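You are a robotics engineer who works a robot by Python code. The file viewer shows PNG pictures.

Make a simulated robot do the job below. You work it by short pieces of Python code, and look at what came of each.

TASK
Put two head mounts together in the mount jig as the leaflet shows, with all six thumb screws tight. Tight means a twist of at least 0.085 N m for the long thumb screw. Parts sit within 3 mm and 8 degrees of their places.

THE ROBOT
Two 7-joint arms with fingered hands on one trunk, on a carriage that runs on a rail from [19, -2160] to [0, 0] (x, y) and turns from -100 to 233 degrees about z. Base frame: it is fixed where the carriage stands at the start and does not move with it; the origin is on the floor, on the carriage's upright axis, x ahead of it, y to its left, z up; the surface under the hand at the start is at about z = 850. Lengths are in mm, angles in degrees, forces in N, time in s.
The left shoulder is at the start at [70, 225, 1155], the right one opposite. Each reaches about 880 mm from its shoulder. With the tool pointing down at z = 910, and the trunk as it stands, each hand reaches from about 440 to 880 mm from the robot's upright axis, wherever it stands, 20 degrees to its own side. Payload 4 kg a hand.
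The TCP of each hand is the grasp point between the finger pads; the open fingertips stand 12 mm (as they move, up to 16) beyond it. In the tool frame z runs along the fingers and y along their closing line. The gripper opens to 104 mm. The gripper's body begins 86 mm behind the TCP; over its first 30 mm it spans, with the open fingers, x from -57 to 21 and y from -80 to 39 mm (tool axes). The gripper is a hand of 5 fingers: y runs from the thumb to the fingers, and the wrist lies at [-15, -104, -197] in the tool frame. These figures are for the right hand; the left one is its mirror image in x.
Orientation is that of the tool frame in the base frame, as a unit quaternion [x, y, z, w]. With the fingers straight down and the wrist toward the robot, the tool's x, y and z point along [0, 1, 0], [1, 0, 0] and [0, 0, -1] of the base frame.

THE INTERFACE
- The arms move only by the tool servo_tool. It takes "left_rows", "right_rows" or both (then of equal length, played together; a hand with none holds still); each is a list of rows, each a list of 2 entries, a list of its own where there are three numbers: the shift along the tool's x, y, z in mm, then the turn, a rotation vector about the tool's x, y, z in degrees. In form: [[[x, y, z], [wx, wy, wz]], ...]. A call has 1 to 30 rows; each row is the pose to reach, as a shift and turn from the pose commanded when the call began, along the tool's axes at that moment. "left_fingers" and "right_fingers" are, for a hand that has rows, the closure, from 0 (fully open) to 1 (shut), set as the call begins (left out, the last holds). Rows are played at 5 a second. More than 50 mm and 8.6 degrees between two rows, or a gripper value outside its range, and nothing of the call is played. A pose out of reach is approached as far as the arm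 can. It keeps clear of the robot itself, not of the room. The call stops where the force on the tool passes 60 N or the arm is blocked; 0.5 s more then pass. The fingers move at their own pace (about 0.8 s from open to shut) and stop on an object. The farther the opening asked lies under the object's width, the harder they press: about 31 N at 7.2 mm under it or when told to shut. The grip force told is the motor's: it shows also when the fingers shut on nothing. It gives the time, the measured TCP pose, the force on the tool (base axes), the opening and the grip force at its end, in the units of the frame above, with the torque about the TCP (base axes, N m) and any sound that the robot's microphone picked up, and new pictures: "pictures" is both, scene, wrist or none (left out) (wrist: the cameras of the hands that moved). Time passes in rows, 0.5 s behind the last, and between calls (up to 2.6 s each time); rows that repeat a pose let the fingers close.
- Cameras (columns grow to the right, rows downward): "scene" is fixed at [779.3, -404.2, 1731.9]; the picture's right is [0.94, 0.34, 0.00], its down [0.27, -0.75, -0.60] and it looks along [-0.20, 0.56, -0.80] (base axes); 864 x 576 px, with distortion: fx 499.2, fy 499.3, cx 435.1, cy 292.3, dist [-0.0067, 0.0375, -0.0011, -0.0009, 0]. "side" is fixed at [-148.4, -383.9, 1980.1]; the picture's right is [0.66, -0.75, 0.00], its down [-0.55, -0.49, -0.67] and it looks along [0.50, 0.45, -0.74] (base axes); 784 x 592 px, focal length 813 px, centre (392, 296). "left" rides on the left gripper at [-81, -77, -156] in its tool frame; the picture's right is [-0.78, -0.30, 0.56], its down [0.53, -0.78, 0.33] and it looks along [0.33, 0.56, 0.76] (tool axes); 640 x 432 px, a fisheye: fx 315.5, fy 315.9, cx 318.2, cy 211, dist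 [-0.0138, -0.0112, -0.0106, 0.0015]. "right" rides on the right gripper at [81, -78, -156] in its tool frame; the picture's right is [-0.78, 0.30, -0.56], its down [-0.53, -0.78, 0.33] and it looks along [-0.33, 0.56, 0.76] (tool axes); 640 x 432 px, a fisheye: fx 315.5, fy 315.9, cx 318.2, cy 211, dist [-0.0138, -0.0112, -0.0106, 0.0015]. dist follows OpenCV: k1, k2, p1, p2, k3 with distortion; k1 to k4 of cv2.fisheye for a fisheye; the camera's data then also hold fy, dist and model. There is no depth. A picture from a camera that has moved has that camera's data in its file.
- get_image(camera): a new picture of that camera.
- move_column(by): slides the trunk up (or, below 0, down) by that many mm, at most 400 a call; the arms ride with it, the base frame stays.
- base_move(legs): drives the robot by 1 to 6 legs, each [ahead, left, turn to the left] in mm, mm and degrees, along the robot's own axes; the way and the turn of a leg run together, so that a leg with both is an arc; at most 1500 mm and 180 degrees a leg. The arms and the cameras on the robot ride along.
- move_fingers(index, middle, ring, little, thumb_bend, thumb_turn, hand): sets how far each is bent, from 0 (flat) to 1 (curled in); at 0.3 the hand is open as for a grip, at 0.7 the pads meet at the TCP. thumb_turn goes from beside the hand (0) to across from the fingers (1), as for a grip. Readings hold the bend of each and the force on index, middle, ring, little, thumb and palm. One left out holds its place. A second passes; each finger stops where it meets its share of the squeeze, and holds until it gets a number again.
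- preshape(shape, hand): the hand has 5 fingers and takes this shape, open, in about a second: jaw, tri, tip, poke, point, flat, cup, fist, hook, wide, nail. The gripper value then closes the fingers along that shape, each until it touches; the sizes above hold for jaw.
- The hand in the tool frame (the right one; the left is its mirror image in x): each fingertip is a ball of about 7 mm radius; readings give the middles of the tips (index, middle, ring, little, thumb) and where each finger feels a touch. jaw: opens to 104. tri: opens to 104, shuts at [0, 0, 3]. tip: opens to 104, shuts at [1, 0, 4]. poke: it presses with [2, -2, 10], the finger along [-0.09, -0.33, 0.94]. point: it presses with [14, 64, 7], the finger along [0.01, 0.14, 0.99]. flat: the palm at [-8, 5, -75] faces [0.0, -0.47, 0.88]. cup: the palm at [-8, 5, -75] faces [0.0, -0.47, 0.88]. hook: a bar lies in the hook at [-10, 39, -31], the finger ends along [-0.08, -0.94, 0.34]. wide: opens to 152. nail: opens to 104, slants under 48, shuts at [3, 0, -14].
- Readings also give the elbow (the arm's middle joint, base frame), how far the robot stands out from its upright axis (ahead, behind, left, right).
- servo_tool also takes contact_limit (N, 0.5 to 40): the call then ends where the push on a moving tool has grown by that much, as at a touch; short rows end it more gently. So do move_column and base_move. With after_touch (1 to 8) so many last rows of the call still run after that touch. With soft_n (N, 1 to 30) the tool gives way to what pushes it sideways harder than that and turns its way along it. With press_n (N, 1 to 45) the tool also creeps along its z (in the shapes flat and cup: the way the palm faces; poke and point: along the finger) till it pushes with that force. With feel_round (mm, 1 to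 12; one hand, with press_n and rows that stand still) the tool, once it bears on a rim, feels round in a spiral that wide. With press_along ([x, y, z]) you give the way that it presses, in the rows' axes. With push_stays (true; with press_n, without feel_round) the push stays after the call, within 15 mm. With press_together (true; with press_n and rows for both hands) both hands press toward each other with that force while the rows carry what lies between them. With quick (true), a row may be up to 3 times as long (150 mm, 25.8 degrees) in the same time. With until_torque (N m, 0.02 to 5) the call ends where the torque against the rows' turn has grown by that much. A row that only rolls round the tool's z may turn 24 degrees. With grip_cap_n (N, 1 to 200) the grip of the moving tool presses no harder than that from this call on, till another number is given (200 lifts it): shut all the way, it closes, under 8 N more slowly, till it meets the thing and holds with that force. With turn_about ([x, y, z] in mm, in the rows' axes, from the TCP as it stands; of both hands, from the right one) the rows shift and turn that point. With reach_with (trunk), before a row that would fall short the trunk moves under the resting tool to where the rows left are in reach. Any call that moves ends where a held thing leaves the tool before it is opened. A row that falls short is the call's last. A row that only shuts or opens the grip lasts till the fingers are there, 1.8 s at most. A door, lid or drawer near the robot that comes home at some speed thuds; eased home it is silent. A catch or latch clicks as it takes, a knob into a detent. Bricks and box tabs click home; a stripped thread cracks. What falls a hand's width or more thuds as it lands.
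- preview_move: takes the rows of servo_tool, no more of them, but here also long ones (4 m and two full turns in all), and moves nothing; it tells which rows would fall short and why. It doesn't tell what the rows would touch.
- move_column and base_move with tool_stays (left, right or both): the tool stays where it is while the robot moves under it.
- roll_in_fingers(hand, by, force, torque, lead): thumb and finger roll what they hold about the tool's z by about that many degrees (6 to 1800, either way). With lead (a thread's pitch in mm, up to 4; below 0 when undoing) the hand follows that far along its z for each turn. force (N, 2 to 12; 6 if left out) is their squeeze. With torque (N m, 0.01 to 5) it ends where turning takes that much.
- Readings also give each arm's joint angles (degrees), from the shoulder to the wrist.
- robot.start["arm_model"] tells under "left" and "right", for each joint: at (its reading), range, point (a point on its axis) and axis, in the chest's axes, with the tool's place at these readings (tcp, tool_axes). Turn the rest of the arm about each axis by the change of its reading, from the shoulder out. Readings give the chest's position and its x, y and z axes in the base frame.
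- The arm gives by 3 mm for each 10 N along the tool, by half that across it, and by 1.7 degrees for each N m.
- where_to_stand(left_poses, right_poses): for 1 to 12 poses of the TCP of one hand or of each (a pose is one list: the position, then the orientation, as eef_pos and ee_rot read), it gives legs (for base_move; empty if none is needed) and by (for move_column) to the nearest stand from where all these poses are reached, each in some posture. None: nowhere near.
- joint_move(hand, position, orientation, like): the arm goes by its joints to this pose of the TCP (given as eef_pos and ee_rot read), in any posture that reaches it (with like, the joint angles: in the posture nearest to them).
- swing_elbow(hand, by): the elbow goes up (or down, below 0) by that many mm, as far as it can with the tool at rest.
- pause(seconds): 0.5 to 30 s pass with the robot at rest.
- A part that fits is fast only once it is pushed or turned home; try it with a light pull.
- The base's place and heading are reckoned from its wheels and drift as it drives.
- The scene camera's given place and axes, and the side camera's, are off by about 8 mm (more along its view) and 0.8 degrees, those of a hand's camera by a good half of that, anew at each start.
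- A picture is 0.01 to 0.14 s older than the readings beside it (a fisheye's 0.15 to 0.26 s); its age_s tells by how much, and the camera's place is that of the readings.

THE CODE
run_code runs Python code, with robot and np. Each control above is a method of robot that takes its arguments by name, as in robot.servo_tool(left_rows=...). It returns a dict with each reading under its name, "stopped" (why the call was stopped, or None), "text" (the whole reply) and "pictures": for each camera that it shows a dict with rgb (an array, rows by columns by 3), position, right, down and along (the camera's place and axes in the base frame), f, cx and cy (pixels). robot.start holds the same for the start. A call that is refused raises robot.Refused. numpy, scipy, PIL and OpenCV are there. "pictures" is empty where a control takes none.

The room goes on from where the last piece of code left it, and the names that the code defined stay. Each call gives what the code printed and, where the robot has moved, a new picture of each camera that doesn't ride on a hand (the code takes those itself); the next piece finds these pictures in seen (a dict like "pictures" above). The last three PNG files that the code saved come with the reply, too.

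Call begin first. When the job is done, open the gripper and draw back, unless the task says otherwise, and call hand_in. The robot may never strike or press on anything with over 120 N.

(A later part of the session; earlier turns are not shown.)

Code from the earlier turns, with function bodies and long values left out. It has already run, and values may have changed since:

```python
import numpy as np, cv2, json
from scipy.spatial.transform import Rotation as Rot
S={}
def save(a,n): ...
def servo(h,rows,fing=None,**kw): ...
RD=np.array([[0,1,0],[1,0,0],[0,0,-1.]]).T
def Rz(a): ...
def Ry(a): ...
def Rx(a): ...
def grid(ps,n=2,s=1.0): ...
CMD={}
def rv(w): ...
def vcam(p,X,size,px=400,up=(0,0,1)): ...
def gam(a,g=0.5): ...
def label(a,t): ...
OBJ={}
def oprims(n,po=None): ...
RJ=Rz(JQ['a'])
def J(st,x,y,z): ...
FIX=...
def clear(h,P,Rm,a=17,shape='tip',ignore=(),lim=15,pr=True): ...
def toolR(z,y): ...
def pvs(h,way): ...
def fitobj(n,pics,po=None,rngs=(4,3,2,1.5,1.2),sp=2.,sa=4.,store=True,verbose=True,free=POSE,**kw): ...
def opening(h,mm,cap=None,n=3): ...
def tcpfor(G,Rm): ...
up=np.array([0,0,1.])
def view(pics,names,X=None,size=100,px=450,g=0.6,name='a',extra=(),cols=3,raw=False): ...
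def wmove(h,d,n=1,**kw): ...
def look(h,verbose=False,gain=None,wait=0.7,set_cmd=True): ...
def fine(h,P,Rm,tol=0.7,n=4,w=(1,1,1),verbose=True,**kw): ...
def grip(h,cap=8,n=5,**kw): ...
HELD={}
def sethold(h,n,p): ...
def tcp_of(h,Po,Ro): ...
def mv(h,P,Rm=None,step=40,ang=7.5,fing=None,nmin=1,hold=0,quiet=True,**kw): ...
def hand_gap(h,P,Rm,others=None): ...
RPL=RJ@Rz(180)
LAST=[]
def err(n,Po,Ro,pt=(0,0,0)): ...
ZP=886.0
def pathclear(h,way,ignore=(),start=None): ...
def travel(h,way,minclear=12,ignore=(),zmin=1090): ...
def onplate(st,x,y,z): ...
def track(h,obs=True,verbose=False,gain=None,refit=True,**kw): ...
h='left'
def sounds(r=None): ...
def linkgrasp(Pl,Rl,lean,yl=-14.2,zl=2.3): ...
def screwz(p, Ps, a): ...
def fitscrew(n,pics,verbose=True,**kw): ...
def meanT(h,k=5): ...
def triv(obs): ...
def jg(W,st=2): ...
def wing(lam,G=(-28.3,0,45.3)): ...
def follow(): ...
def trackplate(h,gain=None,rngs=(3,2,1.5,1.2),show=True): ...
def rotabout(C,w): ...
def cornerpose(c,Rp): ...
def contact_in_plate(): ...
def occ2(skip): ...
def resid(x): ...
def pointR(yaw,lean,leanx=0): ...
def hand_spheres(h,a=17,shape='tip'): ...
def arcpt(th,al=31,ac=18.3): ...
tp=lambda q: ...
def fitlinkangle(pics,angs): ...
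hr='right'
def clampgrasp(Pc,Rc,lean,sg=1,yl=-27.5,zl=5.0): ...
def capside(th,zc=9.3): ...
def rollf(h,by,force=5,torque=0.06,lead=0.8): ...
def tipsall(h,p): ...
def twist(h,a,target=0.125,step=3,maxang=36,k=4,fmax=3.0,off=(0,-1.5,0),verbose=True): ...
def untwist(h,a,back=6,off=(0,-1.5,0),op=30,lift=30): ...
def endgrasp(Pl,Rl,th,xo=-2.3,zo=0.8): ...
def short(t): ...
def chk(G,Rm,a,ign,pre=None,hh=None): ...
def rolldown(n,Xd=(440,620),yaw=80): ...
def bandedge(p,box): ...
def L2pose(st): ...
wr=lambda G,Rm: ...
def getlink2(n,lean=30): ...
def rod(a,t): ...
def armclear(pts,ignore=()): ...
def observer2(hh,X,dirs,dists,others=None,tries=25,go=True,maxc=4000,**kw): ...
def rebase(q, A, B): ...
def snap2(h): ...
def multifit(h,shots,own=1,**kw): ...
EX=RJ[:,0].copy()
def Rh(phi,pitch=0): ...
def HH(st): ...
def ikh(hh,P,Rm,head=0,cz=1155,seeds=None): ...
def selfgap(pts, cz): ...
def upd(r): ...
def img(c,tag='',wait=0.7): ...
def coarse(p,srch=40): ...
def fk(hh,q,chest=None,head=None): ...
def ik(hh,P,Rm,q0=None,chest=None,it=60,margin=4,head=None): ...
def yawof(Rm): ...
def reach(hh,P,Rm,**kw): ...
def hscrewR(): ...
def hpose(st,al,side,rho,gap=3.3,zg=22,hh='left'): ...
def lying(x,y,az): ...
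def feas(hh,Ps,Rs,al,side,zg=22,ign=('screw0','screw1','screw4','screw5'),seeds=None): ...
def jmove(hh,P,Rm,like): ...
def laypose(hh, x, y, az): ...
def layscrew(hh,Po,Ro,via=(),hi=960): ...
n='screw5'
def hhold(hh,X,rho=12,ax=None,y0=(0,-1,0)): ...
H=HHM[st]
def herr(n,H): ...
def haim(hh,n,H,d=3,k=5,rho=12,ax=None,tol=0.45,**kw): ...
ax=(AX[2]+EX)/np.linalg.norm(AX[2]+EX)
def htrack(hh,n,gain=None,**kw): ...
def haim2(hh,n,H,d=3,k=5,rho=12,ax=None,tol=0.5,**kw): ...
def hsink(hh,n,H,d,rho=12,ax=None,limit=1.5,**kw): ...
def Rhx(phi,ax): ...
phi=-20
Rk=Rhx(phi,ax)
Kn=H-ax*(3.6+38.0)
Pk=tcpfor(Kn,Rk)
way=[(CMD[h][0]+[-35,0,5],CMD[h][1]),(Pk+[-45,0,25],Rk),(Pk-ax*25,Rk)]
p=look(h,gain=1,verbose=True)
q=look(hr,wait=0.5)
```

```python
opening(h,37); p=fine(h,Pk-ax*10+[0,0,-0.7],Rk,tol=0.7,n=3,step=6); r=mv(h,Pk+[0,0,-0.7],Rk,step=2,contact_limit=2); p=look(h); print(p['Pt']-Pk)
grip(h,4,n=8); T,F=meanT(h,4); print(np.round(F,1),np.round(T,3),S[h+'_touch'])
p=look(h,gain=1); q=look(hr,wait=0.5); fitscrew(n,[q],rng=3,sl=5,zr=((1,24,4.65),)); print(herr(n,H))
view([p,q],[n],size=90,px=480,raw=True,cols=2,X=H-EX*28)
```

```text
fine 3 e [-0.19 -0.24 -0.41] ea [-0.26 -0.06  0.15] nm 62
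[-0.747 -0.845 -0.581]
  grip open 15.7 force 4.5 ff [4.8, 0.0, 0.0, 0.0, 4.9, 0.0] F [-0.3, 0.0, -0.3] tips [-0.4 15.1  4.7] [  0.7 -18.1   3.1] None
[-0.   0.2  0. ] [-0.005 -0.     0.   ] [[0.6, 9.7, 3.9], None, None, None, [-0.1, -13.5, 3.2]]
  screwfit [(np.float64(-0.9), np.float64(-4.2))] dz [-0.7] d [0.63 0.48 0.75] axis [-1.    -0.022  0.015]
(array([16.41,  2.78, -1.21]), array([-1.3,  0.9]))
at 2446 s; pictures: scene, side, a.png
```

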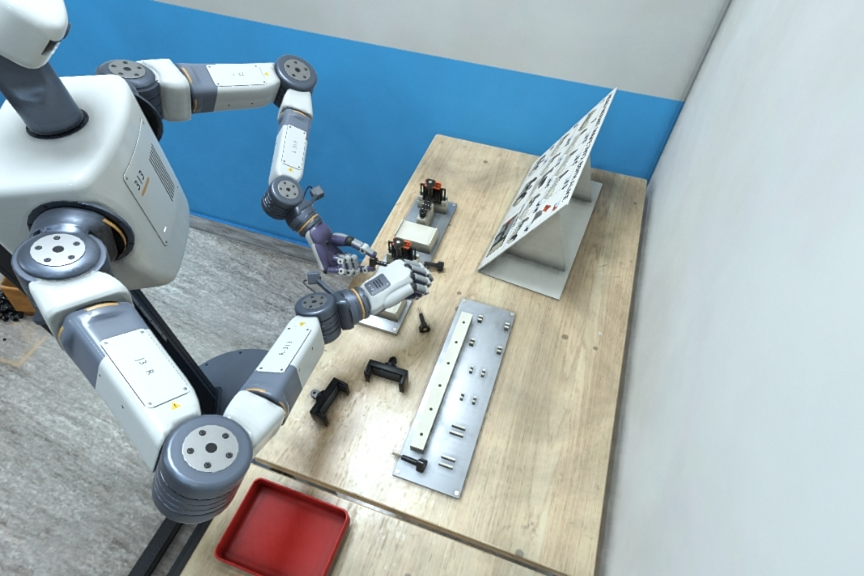

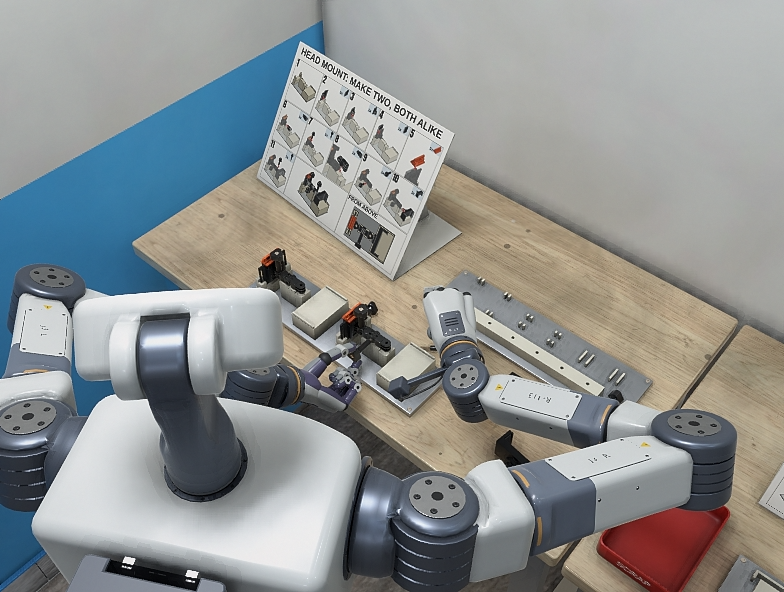

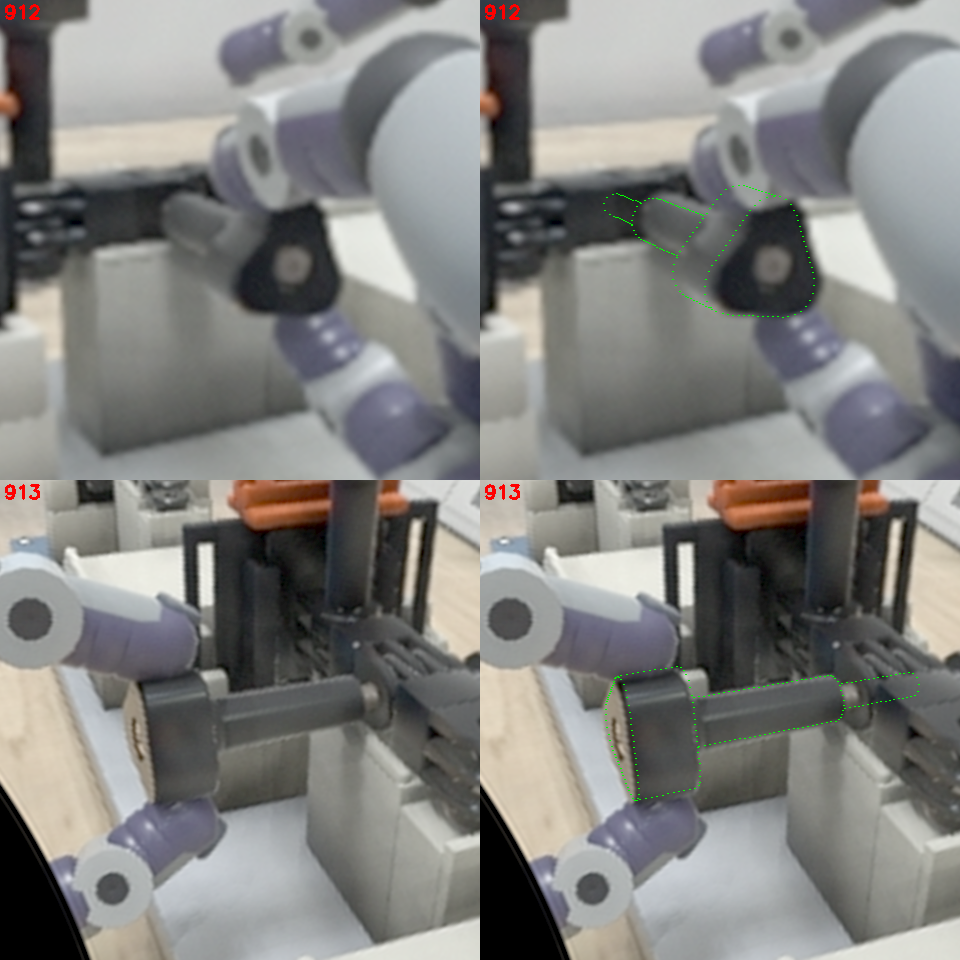

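```python
def hgap(q,H,ax,g0=3.0):
    d=screwz(q,H-ax*g0,-ax); return g0+d
def gapview(qs,H,ax,name='a',size=44):
    ims=[]
    for q in qs:
        v=vcam(q,H-ax*6,size,400); ims.append(label(gam(v['rgb'],0.5),'%d gap %.1f'%(q['id'],hgap(q,H,ax))))
    save(grid(ims,min(4,len(ims))),name)
qs=[q]
r=servo(h,[[[0,0,0],[0,0,0]]]*6,press_n=1.5); p=look(h,gain=1); print(p['Pt']-Pk,S[h+'_wrist_force']); qs.append(look(hr,wait=0.5))
r=rollf(h,360,4,0.04,0.8); p=look(h,gain=1); print(p['Pt']-Pk,S[h+'_wrist_force'],sounds(r)); qs.append(look(hr,wait=0.5))
print([hgap(q,H,ax) for q in qs]); gapview(qs,H,ax)
view([p,qs[-1]],[],size=110,px=480,raw=True,cols=2,X=H-EX*22,name='b')
```

```text
[-0.256 -0.632 -0.547] [-1.7, -0.8, -0.2]
  roll {'stopped': None, 'time': 2465.1, 'robot x, y, heading': [-0.0, -2.5, 29.7], 'fingers rolled': 363.0, 'strokes': 8}
[ 1.948 -0.928 -0.849] [0.7, 0.6, -0.2] []
[np.float64(4.499999999999977), np.float64(4.099999999999978), np.float64(4.099999999999978)]
at 2466 s; pictures: scene, side, a.png, b.png
```

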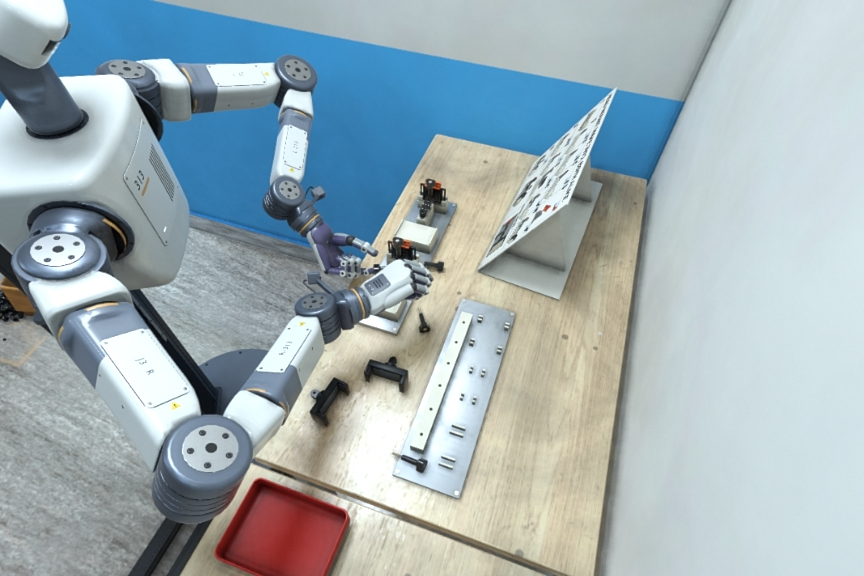

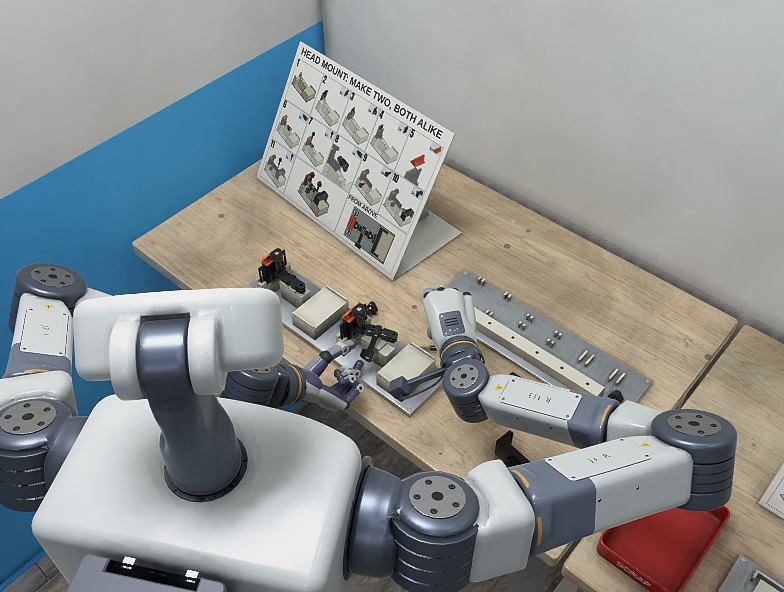

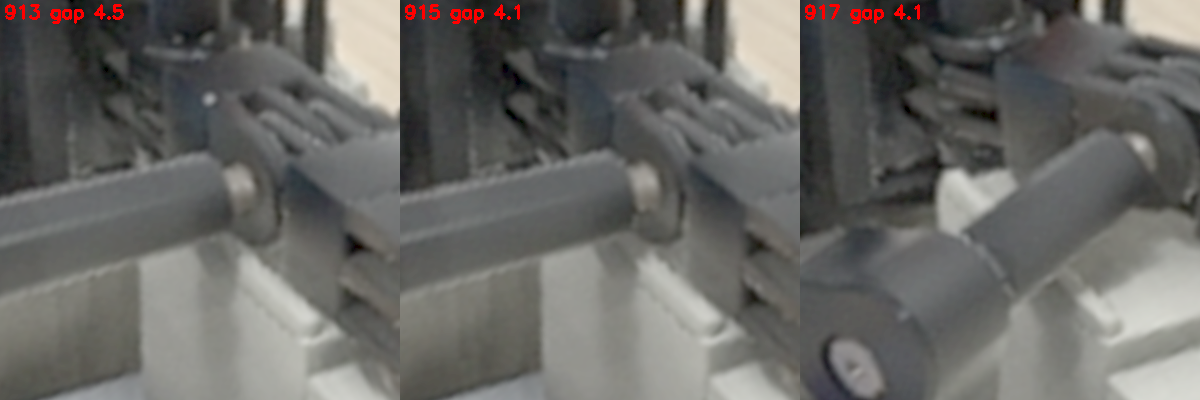

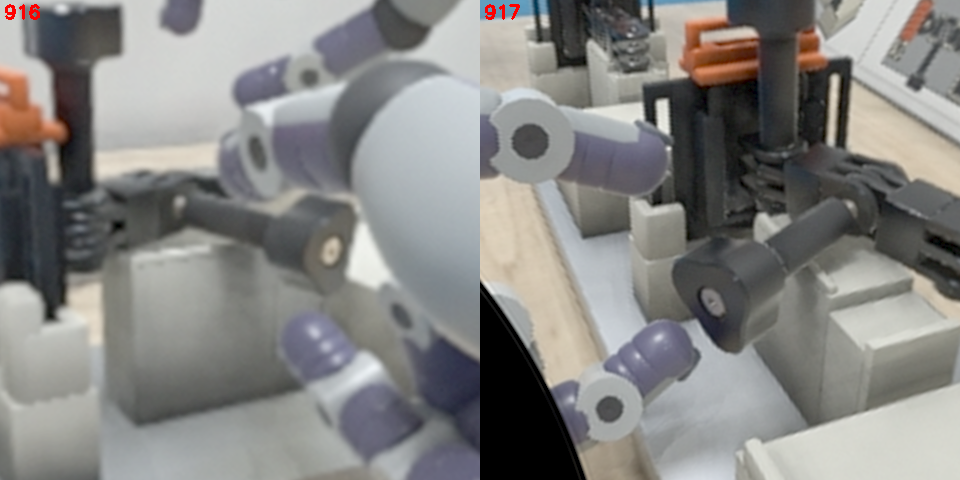

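```python
print(S[h+'_finger forces'],S[h+'_opening'],r['text'][-300:])
wmove(h,-ax*25+[0,6,0],4); p=look(h,gain=1); q=look(hr,wait=0.5)
save(grid([gam(vcam(p,H+[0,5,5],130,700)['rgb'],0.55),gam(vcam(q,H+[0,5,5],130,700)['rgb'],0.55)],2),'a')
```

```text
[0.0, 0.0, 0.0, 0.0, 0.0, 0.1] 26.6 : [471.0, -316.5, 1123.4]
trunk travel left (down, up): [-677.0, 263.0]
robot x, y, heading: [-0.0, -2.5, 29.7]
stands out: [597.0, 1263.0, 463.0, 2144.0]
chest position: [-0.5, 0.6, 1183.0]
chest axes: [[0.8708, 0.4916, 0.0], [-0.4916, 0.8708, 0.0], [0.0, 0.0, 1.0]]
fingers rolled: 363.0
strokes: 8
at 2469 s; pictures: scene, side, a.png
```

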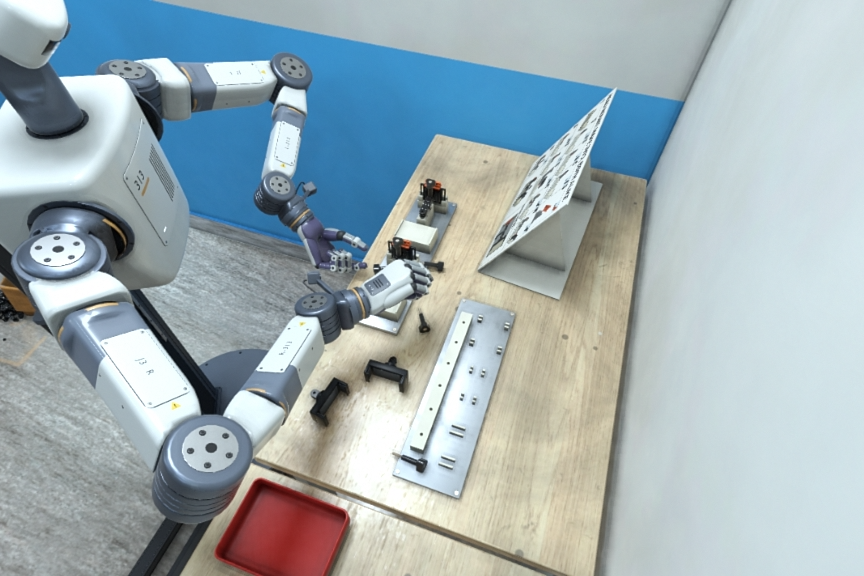

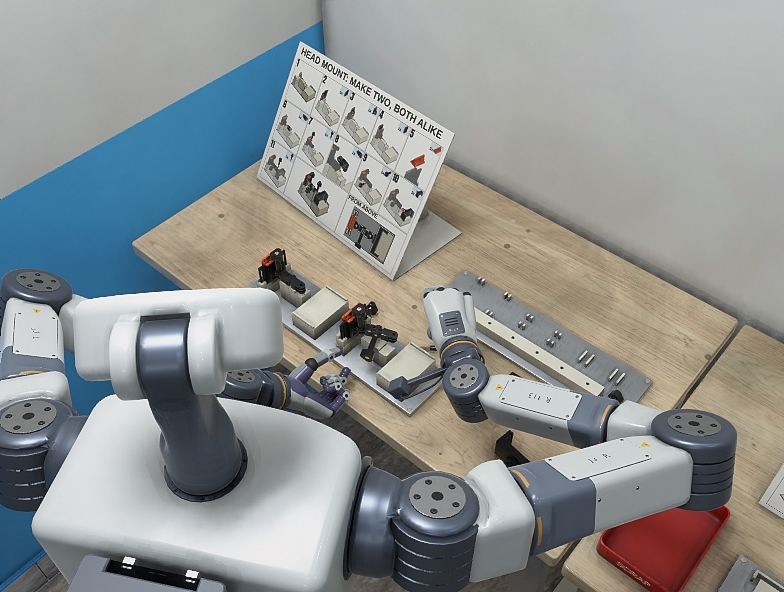

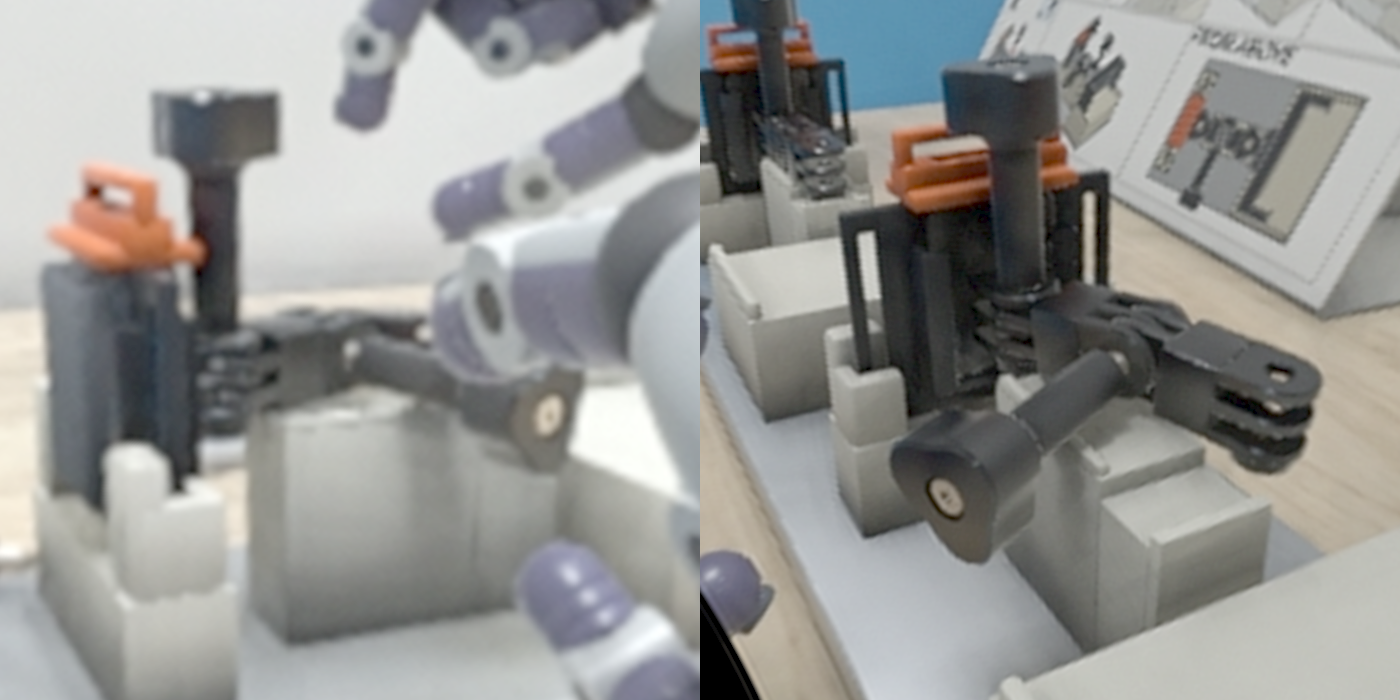

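```python
pics=[p,q]
def rotabt(po,C,Q): return (C+Q@(po[0]-C),Q@po[1])
C1=OBJ['link2'][0].copy(); best=None
for a_ in (20,26,32):
    po=rotabt(OBJ['link2'],C1,Rz(a_)); po=(po[0]+[0,0,2],po[1]); r_=fitobj('link2',pics,po=po,store=False,sp=1.5,sa=4,occ=FIX['jig']); print(a_,jg(r_[0]),np.round(Rot.from_matrix(RJ.T@r_[1]).as_rotvec(degrees=True),1))
    po=rotabt(OBJ['link3'],C1,Rz(a_)); po=(po[0]+[0,0,2],po[1]); r2=fitobj('link3',pics,po=po,store=False,sp=1.5,sa=4,occ=FIX['jig']); print(a_,jg(r2[0]),np.round(Rot.from_matrix(RJ.T@r2[1]@Ry(-90)).as_rotvec(degrees=True),1))
for k in('plateA','capA'):
    r_=fitobj(k,pics,sp=2,sa=4,occ=FIX['jig'])
print(err('plateA',J(2,0,0,ZP),RPL),err('capA',*onplate(2,0,0,49.5)))
view(pics,['plateA','capA'],size=100,px=600,raw=False,cols=2,X=J(2,0,0,925))
```

```text
fit link2 n 160 med 0.29 d [ 0.36 -0.28 -0.67] da [-4.  -6.2  4.2] sd [0.27 0.25 0.15 0.87 1.03 1.26]
20 [ -1.  -19.  911.4] [-5.  -6.1 26.1]
  fit link3 n 191 med 0.26 d [ 1.77 -0.04 -1.21] da [5.2 0.2 3. ] sd [0.21 0.19 0.13 0.74 1.12 1.06]
20 [ 11.1 -44.5 913.9] [ 5.1 -0.6 22. ]
  fit link2 n 162 med 0.31 d [-0.67 -0.95 -0.82] da [-3.6 -6.3 -0.6] sd [0.27 0.25 0.15 0.89 1.02 1.27]
26 [ -1.1 -19.  911.3] [-4.8 -6.  27.3]
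  fit link3 n 170 med 0.31 d [-2.04 -1.39 -1.43] da [ 4.1 -0.3 -2.1] sd [0.22 0.2  0.13 0.85 1.16 1.26]
26 [ 11.1 -44.  913.4] [ 3.9 -1.2 23. ]
  fit link2 n 159 med 0.34 d [-1.21 -1.6  -0.46] da [-0.3 -4.1 -5.2] sd [0.29 0.26 0.14 0.84 0.99 1.32]
32 [ -0.8 -18.9 912.6] [-1.3 -4.6 28.6]
  fit link3 n 127 med 0.33 d [-0.6   0.73 -0.63] da [ 0.2  4.9 -3.2] sd [0.25 0.19 0.14 0.74 1.4  1.17]
32 [ 15.4 -40.  913.9] [ 1.4  4.8 27.8]
  fit plateA n 393 med 0.26 d [-0.06  0.55  0.21] da [-0.7 -0.8  0.9] sd [0.07 0.11 0.09 0.33 0.22 0.21]
  fit capA n 346 med 0.26 d [-0.63  0.78  0.18] da [ 1.  -2.2 -1.6] sd [0.12 0.11 0.05 0.56 0.23 0.42]
(array([0.43 , 0.497, 0.494]), array([-0.061, -1.147,  0.197])) (array([-0.209, -0.302,  1.214]), array([1.282, 0.504, 0.111]))
at 2469 s; pictures: a.png
```

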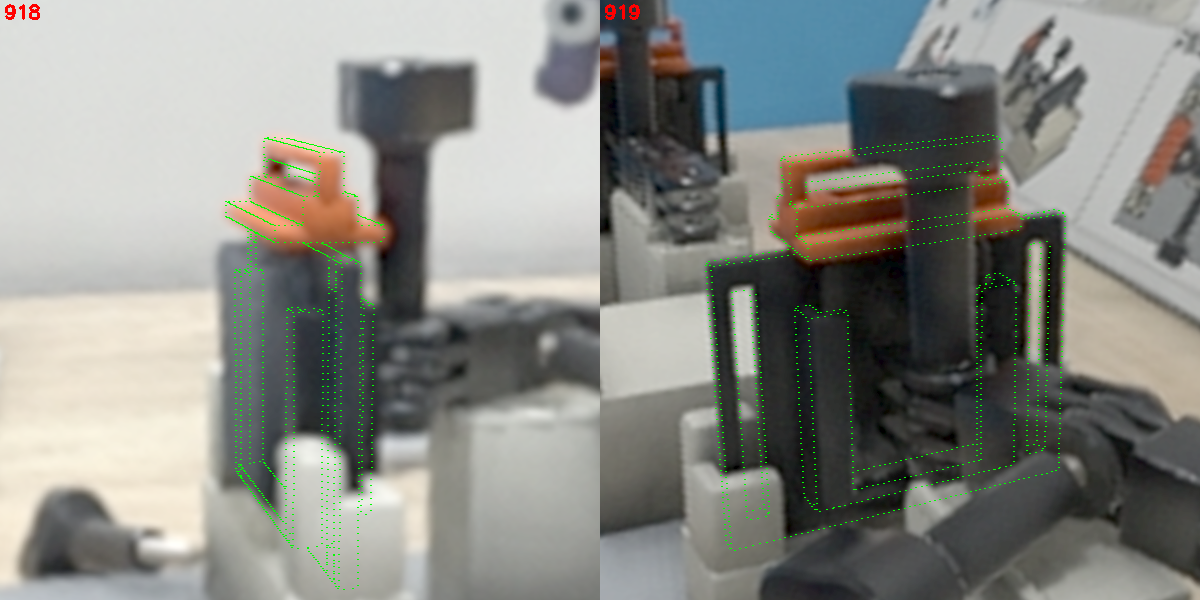

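```python
OBJ['link2']=(J(2,-0.3,-18.0,912.3),RJ@Rz(26.5)@Rx(-3)@Ry(-4)); Pj=OBJ['link2'][0]+OBJ['link2'][1]@[0,-28,0]; OBJ['link3']=(Pj,RJ@Rz(25)@Rx(3)@Ry(90))
a_=Rz(27)@-EX; OBJ['screw5']=(Pj+a_*11-[0,0,0.7],toolR(a_-[0,0,0.05],[0,1,0]))
G,Rm=linkgrasp(OBJ['link3'][0],OBJ['link3'][1]@Ry(-90),30,yl=-20,zl=2.0); Pg=tcpfor(G,Rm); print(clear(h,Pg,Rm,20,pr=False,ignore=['link3'],lim=20))
Qb=Rz(-26); Pb,Rb=rotabt((Pg,Rm),C1,Qb); oth=[(Pg,Rm),(Pg+60*up,Rm),(Pb,Rb),(Pb+60*up,Rb),(Pg+120*up,Rm)]
dirs=[[np.cos(np.radians(el))*np.sin(np.radians(az)),-np.cos(np.radians(el))*np.cos(np.radians(az)),np.sin(np.radians(el))] for az in (20,40,60,80) for el in (12,25)]
w=observer2(hr,Pj+[5,-15,0],dirs,dists=(190,230,270,310),others=oth,go=False)
```

```text
[(3.3, 'jig', 'thumbtip'), (5.9, 'link2', 'indextip'), (7.6, 'screw5', 'thumbtip')]
  observer right try 0 dist 230 P [559.  78. 931.] cam dir [ 0.89 -0.16  0.42] z [-0.92  0.14 -0.36] y [ 0.23 -0.55 -0.8 ] gap 41
at 2469 s; pictures: scene, side
```

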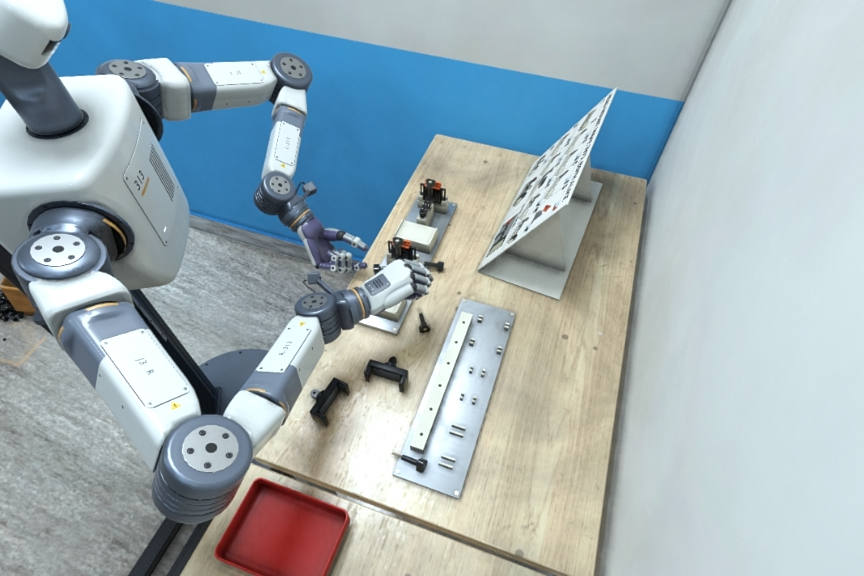

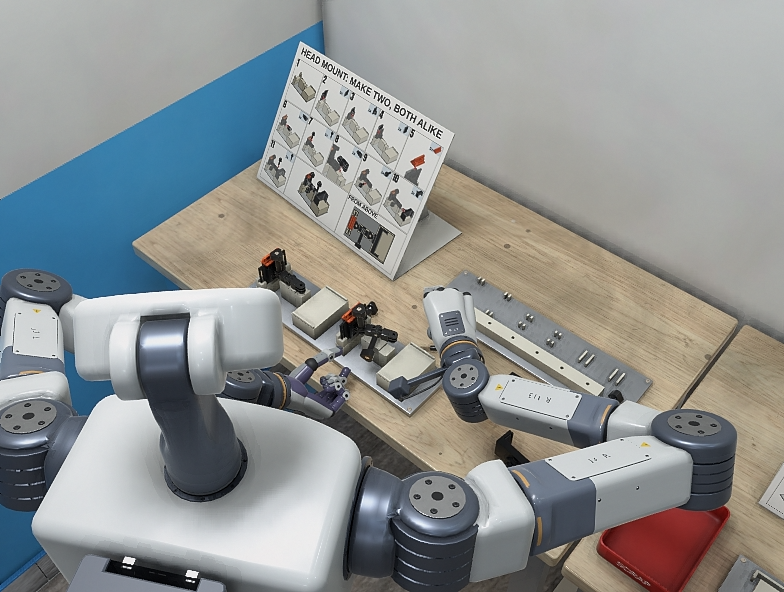

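```python
w=observer2(hr,Pj+[5,-15,0],dirs,dists=(190,230,270,310),others=oth,go=True); print(S['right_joint angles'])
q2=look(hr); pics=[p,q,q2]
for i in range(2):
    fitobj('link3',pics,sp=1.5,sa=4,occ=FIX['jig']+oprims('link2')+oprims('screw5')); fitobj('link2',pics,sp=1.5,sa=4,occ=FIX['jig']+oprims('link3')+oprims('screw5')+oprims('screw2'))
for k,Q in(('link2',np.eye(3)),('link3',Ry(-90))): print(k,jg(OBJ[k][0]),np.round(Rot.from_matrix(RJ.T@OBJ[k][1]@Q).as_euler('ZXY',degrees=True),1),jg(OBJ[k][0]+OBJ[k][1]@[0,-28,0]))
view([q,q2],['link2','link3'],size=90,px=520,raw=True,cols=2,X=Pj)
```

```text
observer right try 0 dist 230 P [559.  78. 931.] cam dir [ 0.89 -0.16  0.42] z [-0.92  0.14 -0.36] y [ 0.23 -0.55 -0.8 ] gap 41
  elbow [511.0, -136.0, 1181.3] (125, 'link3')
[91.0, 28.3, -112.2, 53.4, 124.9, -107.0, 80.5]
  fit link3 n 268 med 0.26 d [-1.41 -1.17 -0.49] da [ 3.5 -0.3 -1.2] sd [0.13 0.1  0.08 0.55 1.   0.78]
  fit link2 n 241 med 0.35 d [-1.09 -0.8  -0.03] da [-3.4 -1.9 -1.3] sd [0.18 0.21 0.09 0.63 0.8  0.84]
  fit link3 n 272 med 0.26 d [-0.02 -0.01  0.01] da [ 0.1 -0.   0. ] sd [0.13 0.1  0.08 0.54 0.98 0.78]
  fit link2 n 243 med 0.35 d [-0.01 -0.03 -0.01] da [-0.1 -0.1 -0.1] sd [0.17 0.21 0.09 0.62 0.81 0.84]
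link2 [ -1.1 -18.7 911.3] [25.1 -7.  -4.2] [ 10.7 -43.9 914.7]
link3 [ 11.  -44.3 914. ] [24.   6.1 -1.8] [ 22.3 -69.7 911. ]
at 2476 s; pictures: scene, side, a.png
```

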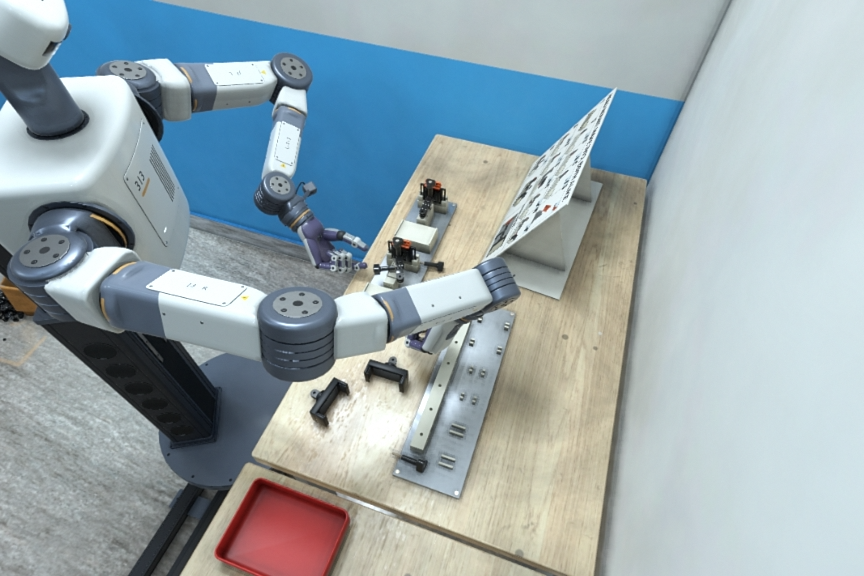

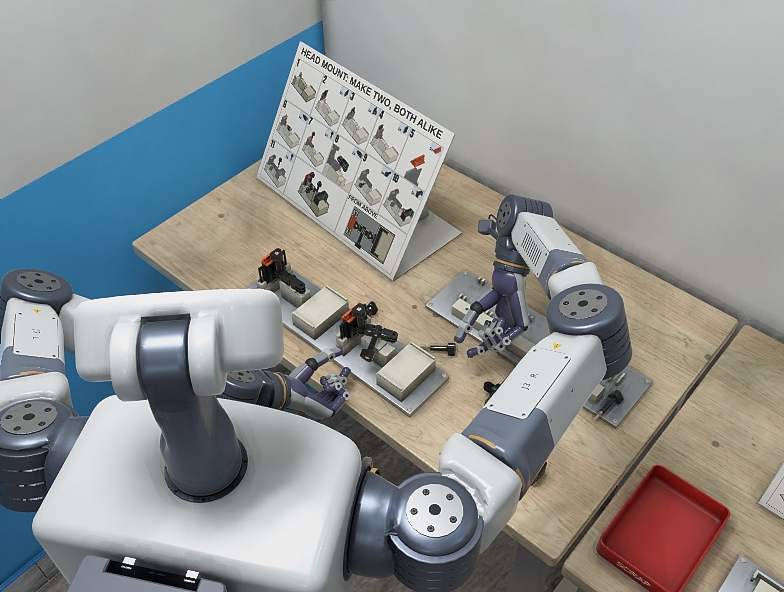

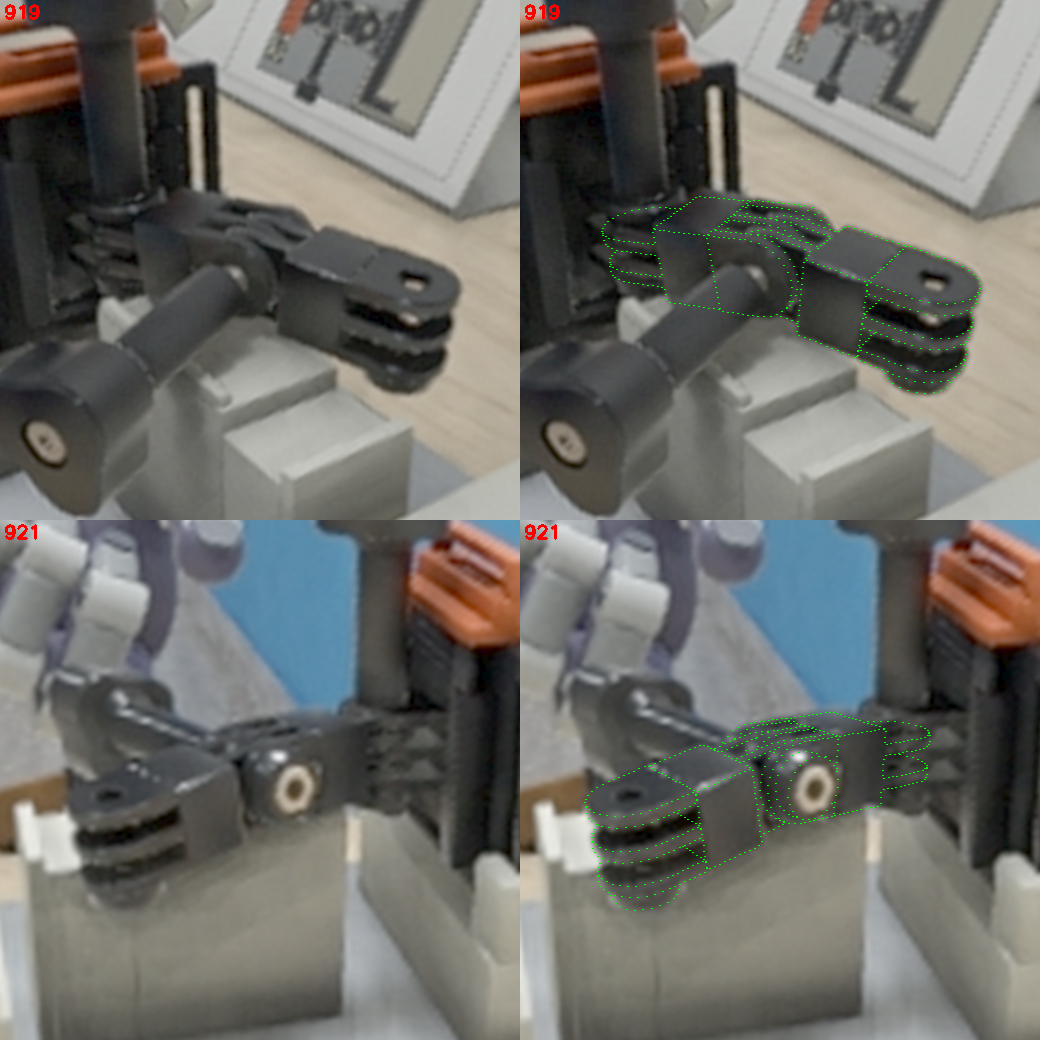

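```python
n='link3'; G,Rm=linkgrasp(OBJ[n][0],OBJ[n][1]@Ry(-90),26,yl=-20,zl=2.2); Pg=tcpfor(G,Rm); print(clear(h,Pg,Rm,20,pr=False,ignore=[n],lim=20),hand_gap(h,Pg,Rm),hand_gap(h,Pg+100*up,Rm))
P0,R0_=CMD[h]; way=[(P0+[-20,10,40],R0_),(np.array([430,260,1020.]),Rz(-60)@Rx(20)@RD),(np.array([470,230,1030.]),Rz(-10)@Rx(20)@RD),(Pg+[0,0,100],Rm),(Pg+45*up,Rm)]
print(pvs(h,way+[(Pg,Rm),rotabt((Pg,Rm),C1,Rz(-24))]),pathclear(h,way),[round(hand_gap(h,*w)) for w in way])
```

```text
[(1.5, 'jig', 'thumbtip'), (6.5, 'screw5', 'thumb'), (6.6, 'link2', 'indextip')] 44.257951711171906 98.53291737328114
ok (26.8, 'link2', 'indextip', [503.0, 195.0, 962.0]) [194, 182, 143, 99, 67]
at 2476 s; pictures: scene, side
```

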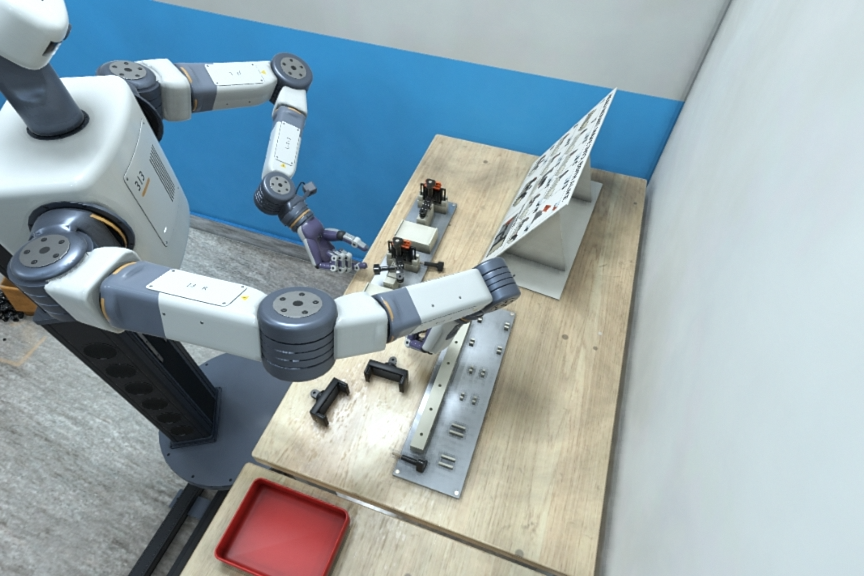

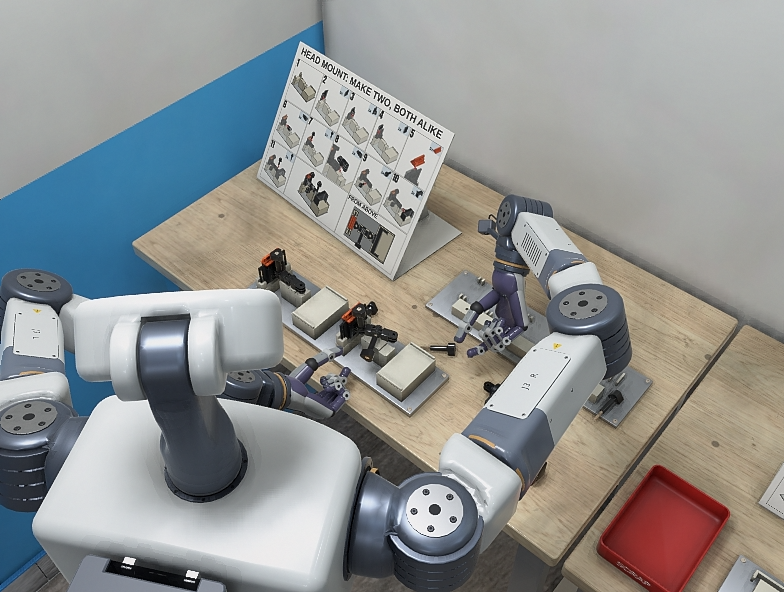

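```python
travel(h,way,zmin=1060); opening(h,25); look(h,gain=1); p=fine(h,Pg+16*up,Rm,tol=0.8,n=3,step=10)
r=mv(h,Pg+0.5*up,Rm,step=2,contact_limit=2); p=look(h,gain=1 if r['stopped'] else None); print(p['Pt']-Pg,S[h+'_finger forces'])
grip(h,5,n=7); p=look(h,gain=1); q2=look(hr,wait=0.5); sethold(h,n,p); print(meanT(h,3),S[h+'_touch'])
view([p,q2],['link2','link3'],size=90,px=480,raw=True,cols=2,X=Pj)
```

```text
at [503. 195. 962.] elbow [269.5, 337.3, 1134.6] clear (26.8, 'link2', 'indextip') arm (120, 'capB')
  fine 3 e [ 0.68  0.02 -0.47] ea [ 0.33  0.05 -0.17] nm 189
[-0.028 -0.38   1.08 ] [0.0, 0.0, 0.1, 0.1, 0.0, 0.0]
  grip open 7.2 force 5.3 ff [5.6, 0.0, 0.0, 0.0, 5.6, 0.0] F [0.3, -0.6, 0.1] tips [-0.4 14.2  3.8] [ -0.3 -12.9   4.4] None
(array([-0.007,  0.007, -0.003]), array([ 0.367, -0.   ,  0.467])) [[0.5, 9.2, 5.1], None, None, None, [1.1, -6.1, 4.5]]
at 2498 s; pictures: scene, side, a.png
```

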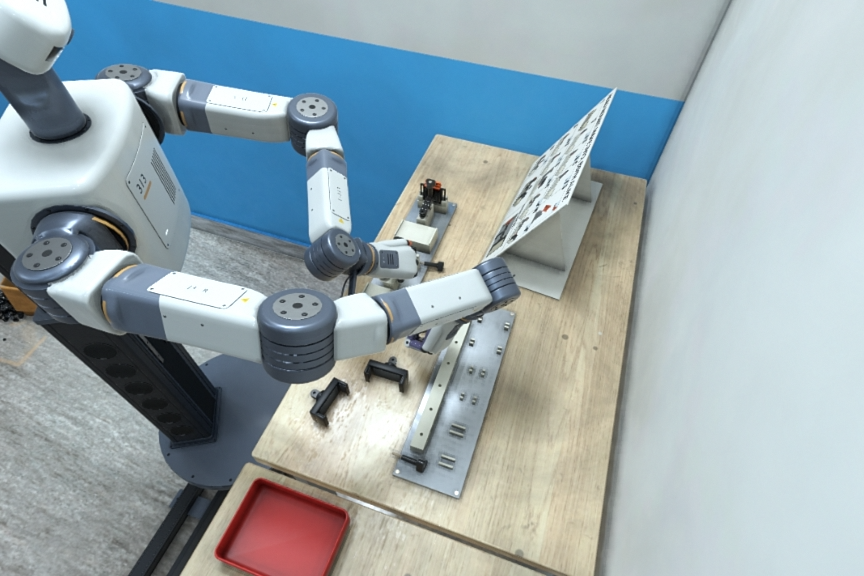

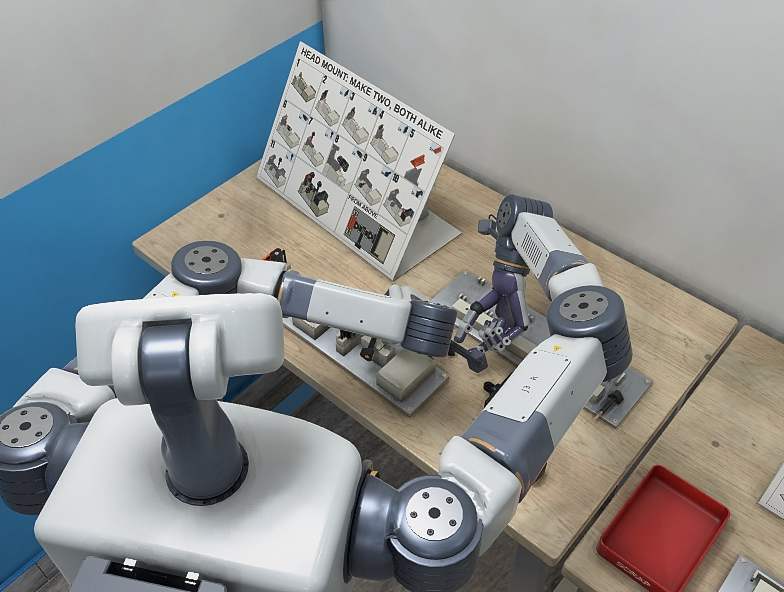

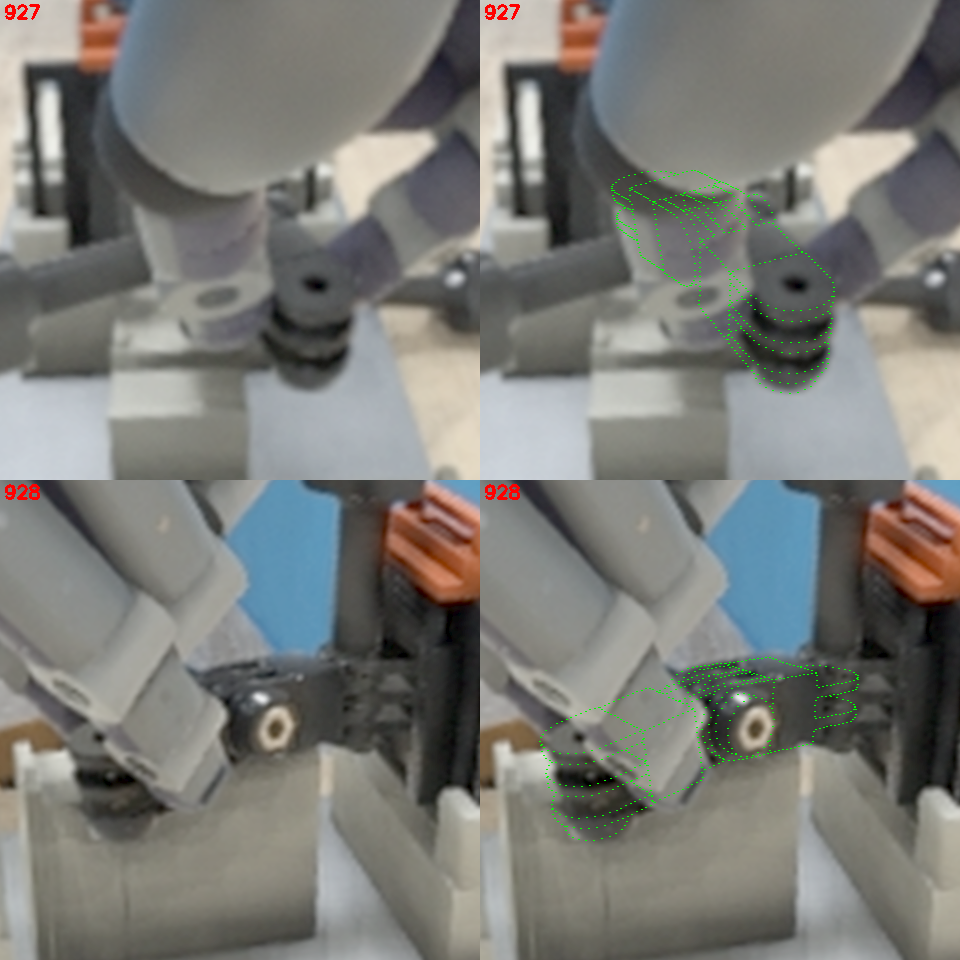

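```python
def l2at(a_,z): return J(2,-0.2+28*np.sin(np.radians(a_)),-18.2-28*np.cos(np.radians(a_)),z),RJ@Rz(a_)@Ry(90)
for a_ in (24,19,14,9,4,0):
    r=mv(h,*tcp_of(h,*l2at(a_,914.3)),step=1.5,ang=1.5,contact_limit=2.5); track(h,obs=False,refit=False,gain=1 if r['stopped'] else None); T,F=meanT(h,2); print(a_,np.round(err(n,*l2at(a_,914.3))[0],1),np.round(F,1),np.round(T,2),sounds(r))
    if r['stopped']: break
track(h,refit=False); view(LAST,['link3'],size=90,px=480,raw=True,cols=2,X=H)
```

```text
24 [ 0.   0.6 -1. ] [0.4 0.  0.2] [ 0.   -0.01 -0.03] []
19 [-0.2 -0.6 -0.6] [-0.2  0.1 -0.2] [-0.04  0.    0.02] []
14 [ 0.5 -0.4  0.3] [-0.   0.6 -0.1] [-0.03  0.01 -0.02] []
9 [-0.3 -0.  -0.1] [ 0.6 -0.2  0.1] [ 0.02 -0.01  0.  ] []
4 [0.5 0.1 0.5] [-0.4 -0.2 -0.8] [-0.02  0.    0.  ] []
0 [-0.4 -0.3  0.3] [ 0.4 -0.5 -0. ] [ 0.01 -0.    0.01] []
at 2517 s; pictures: scene, side, a.png
```

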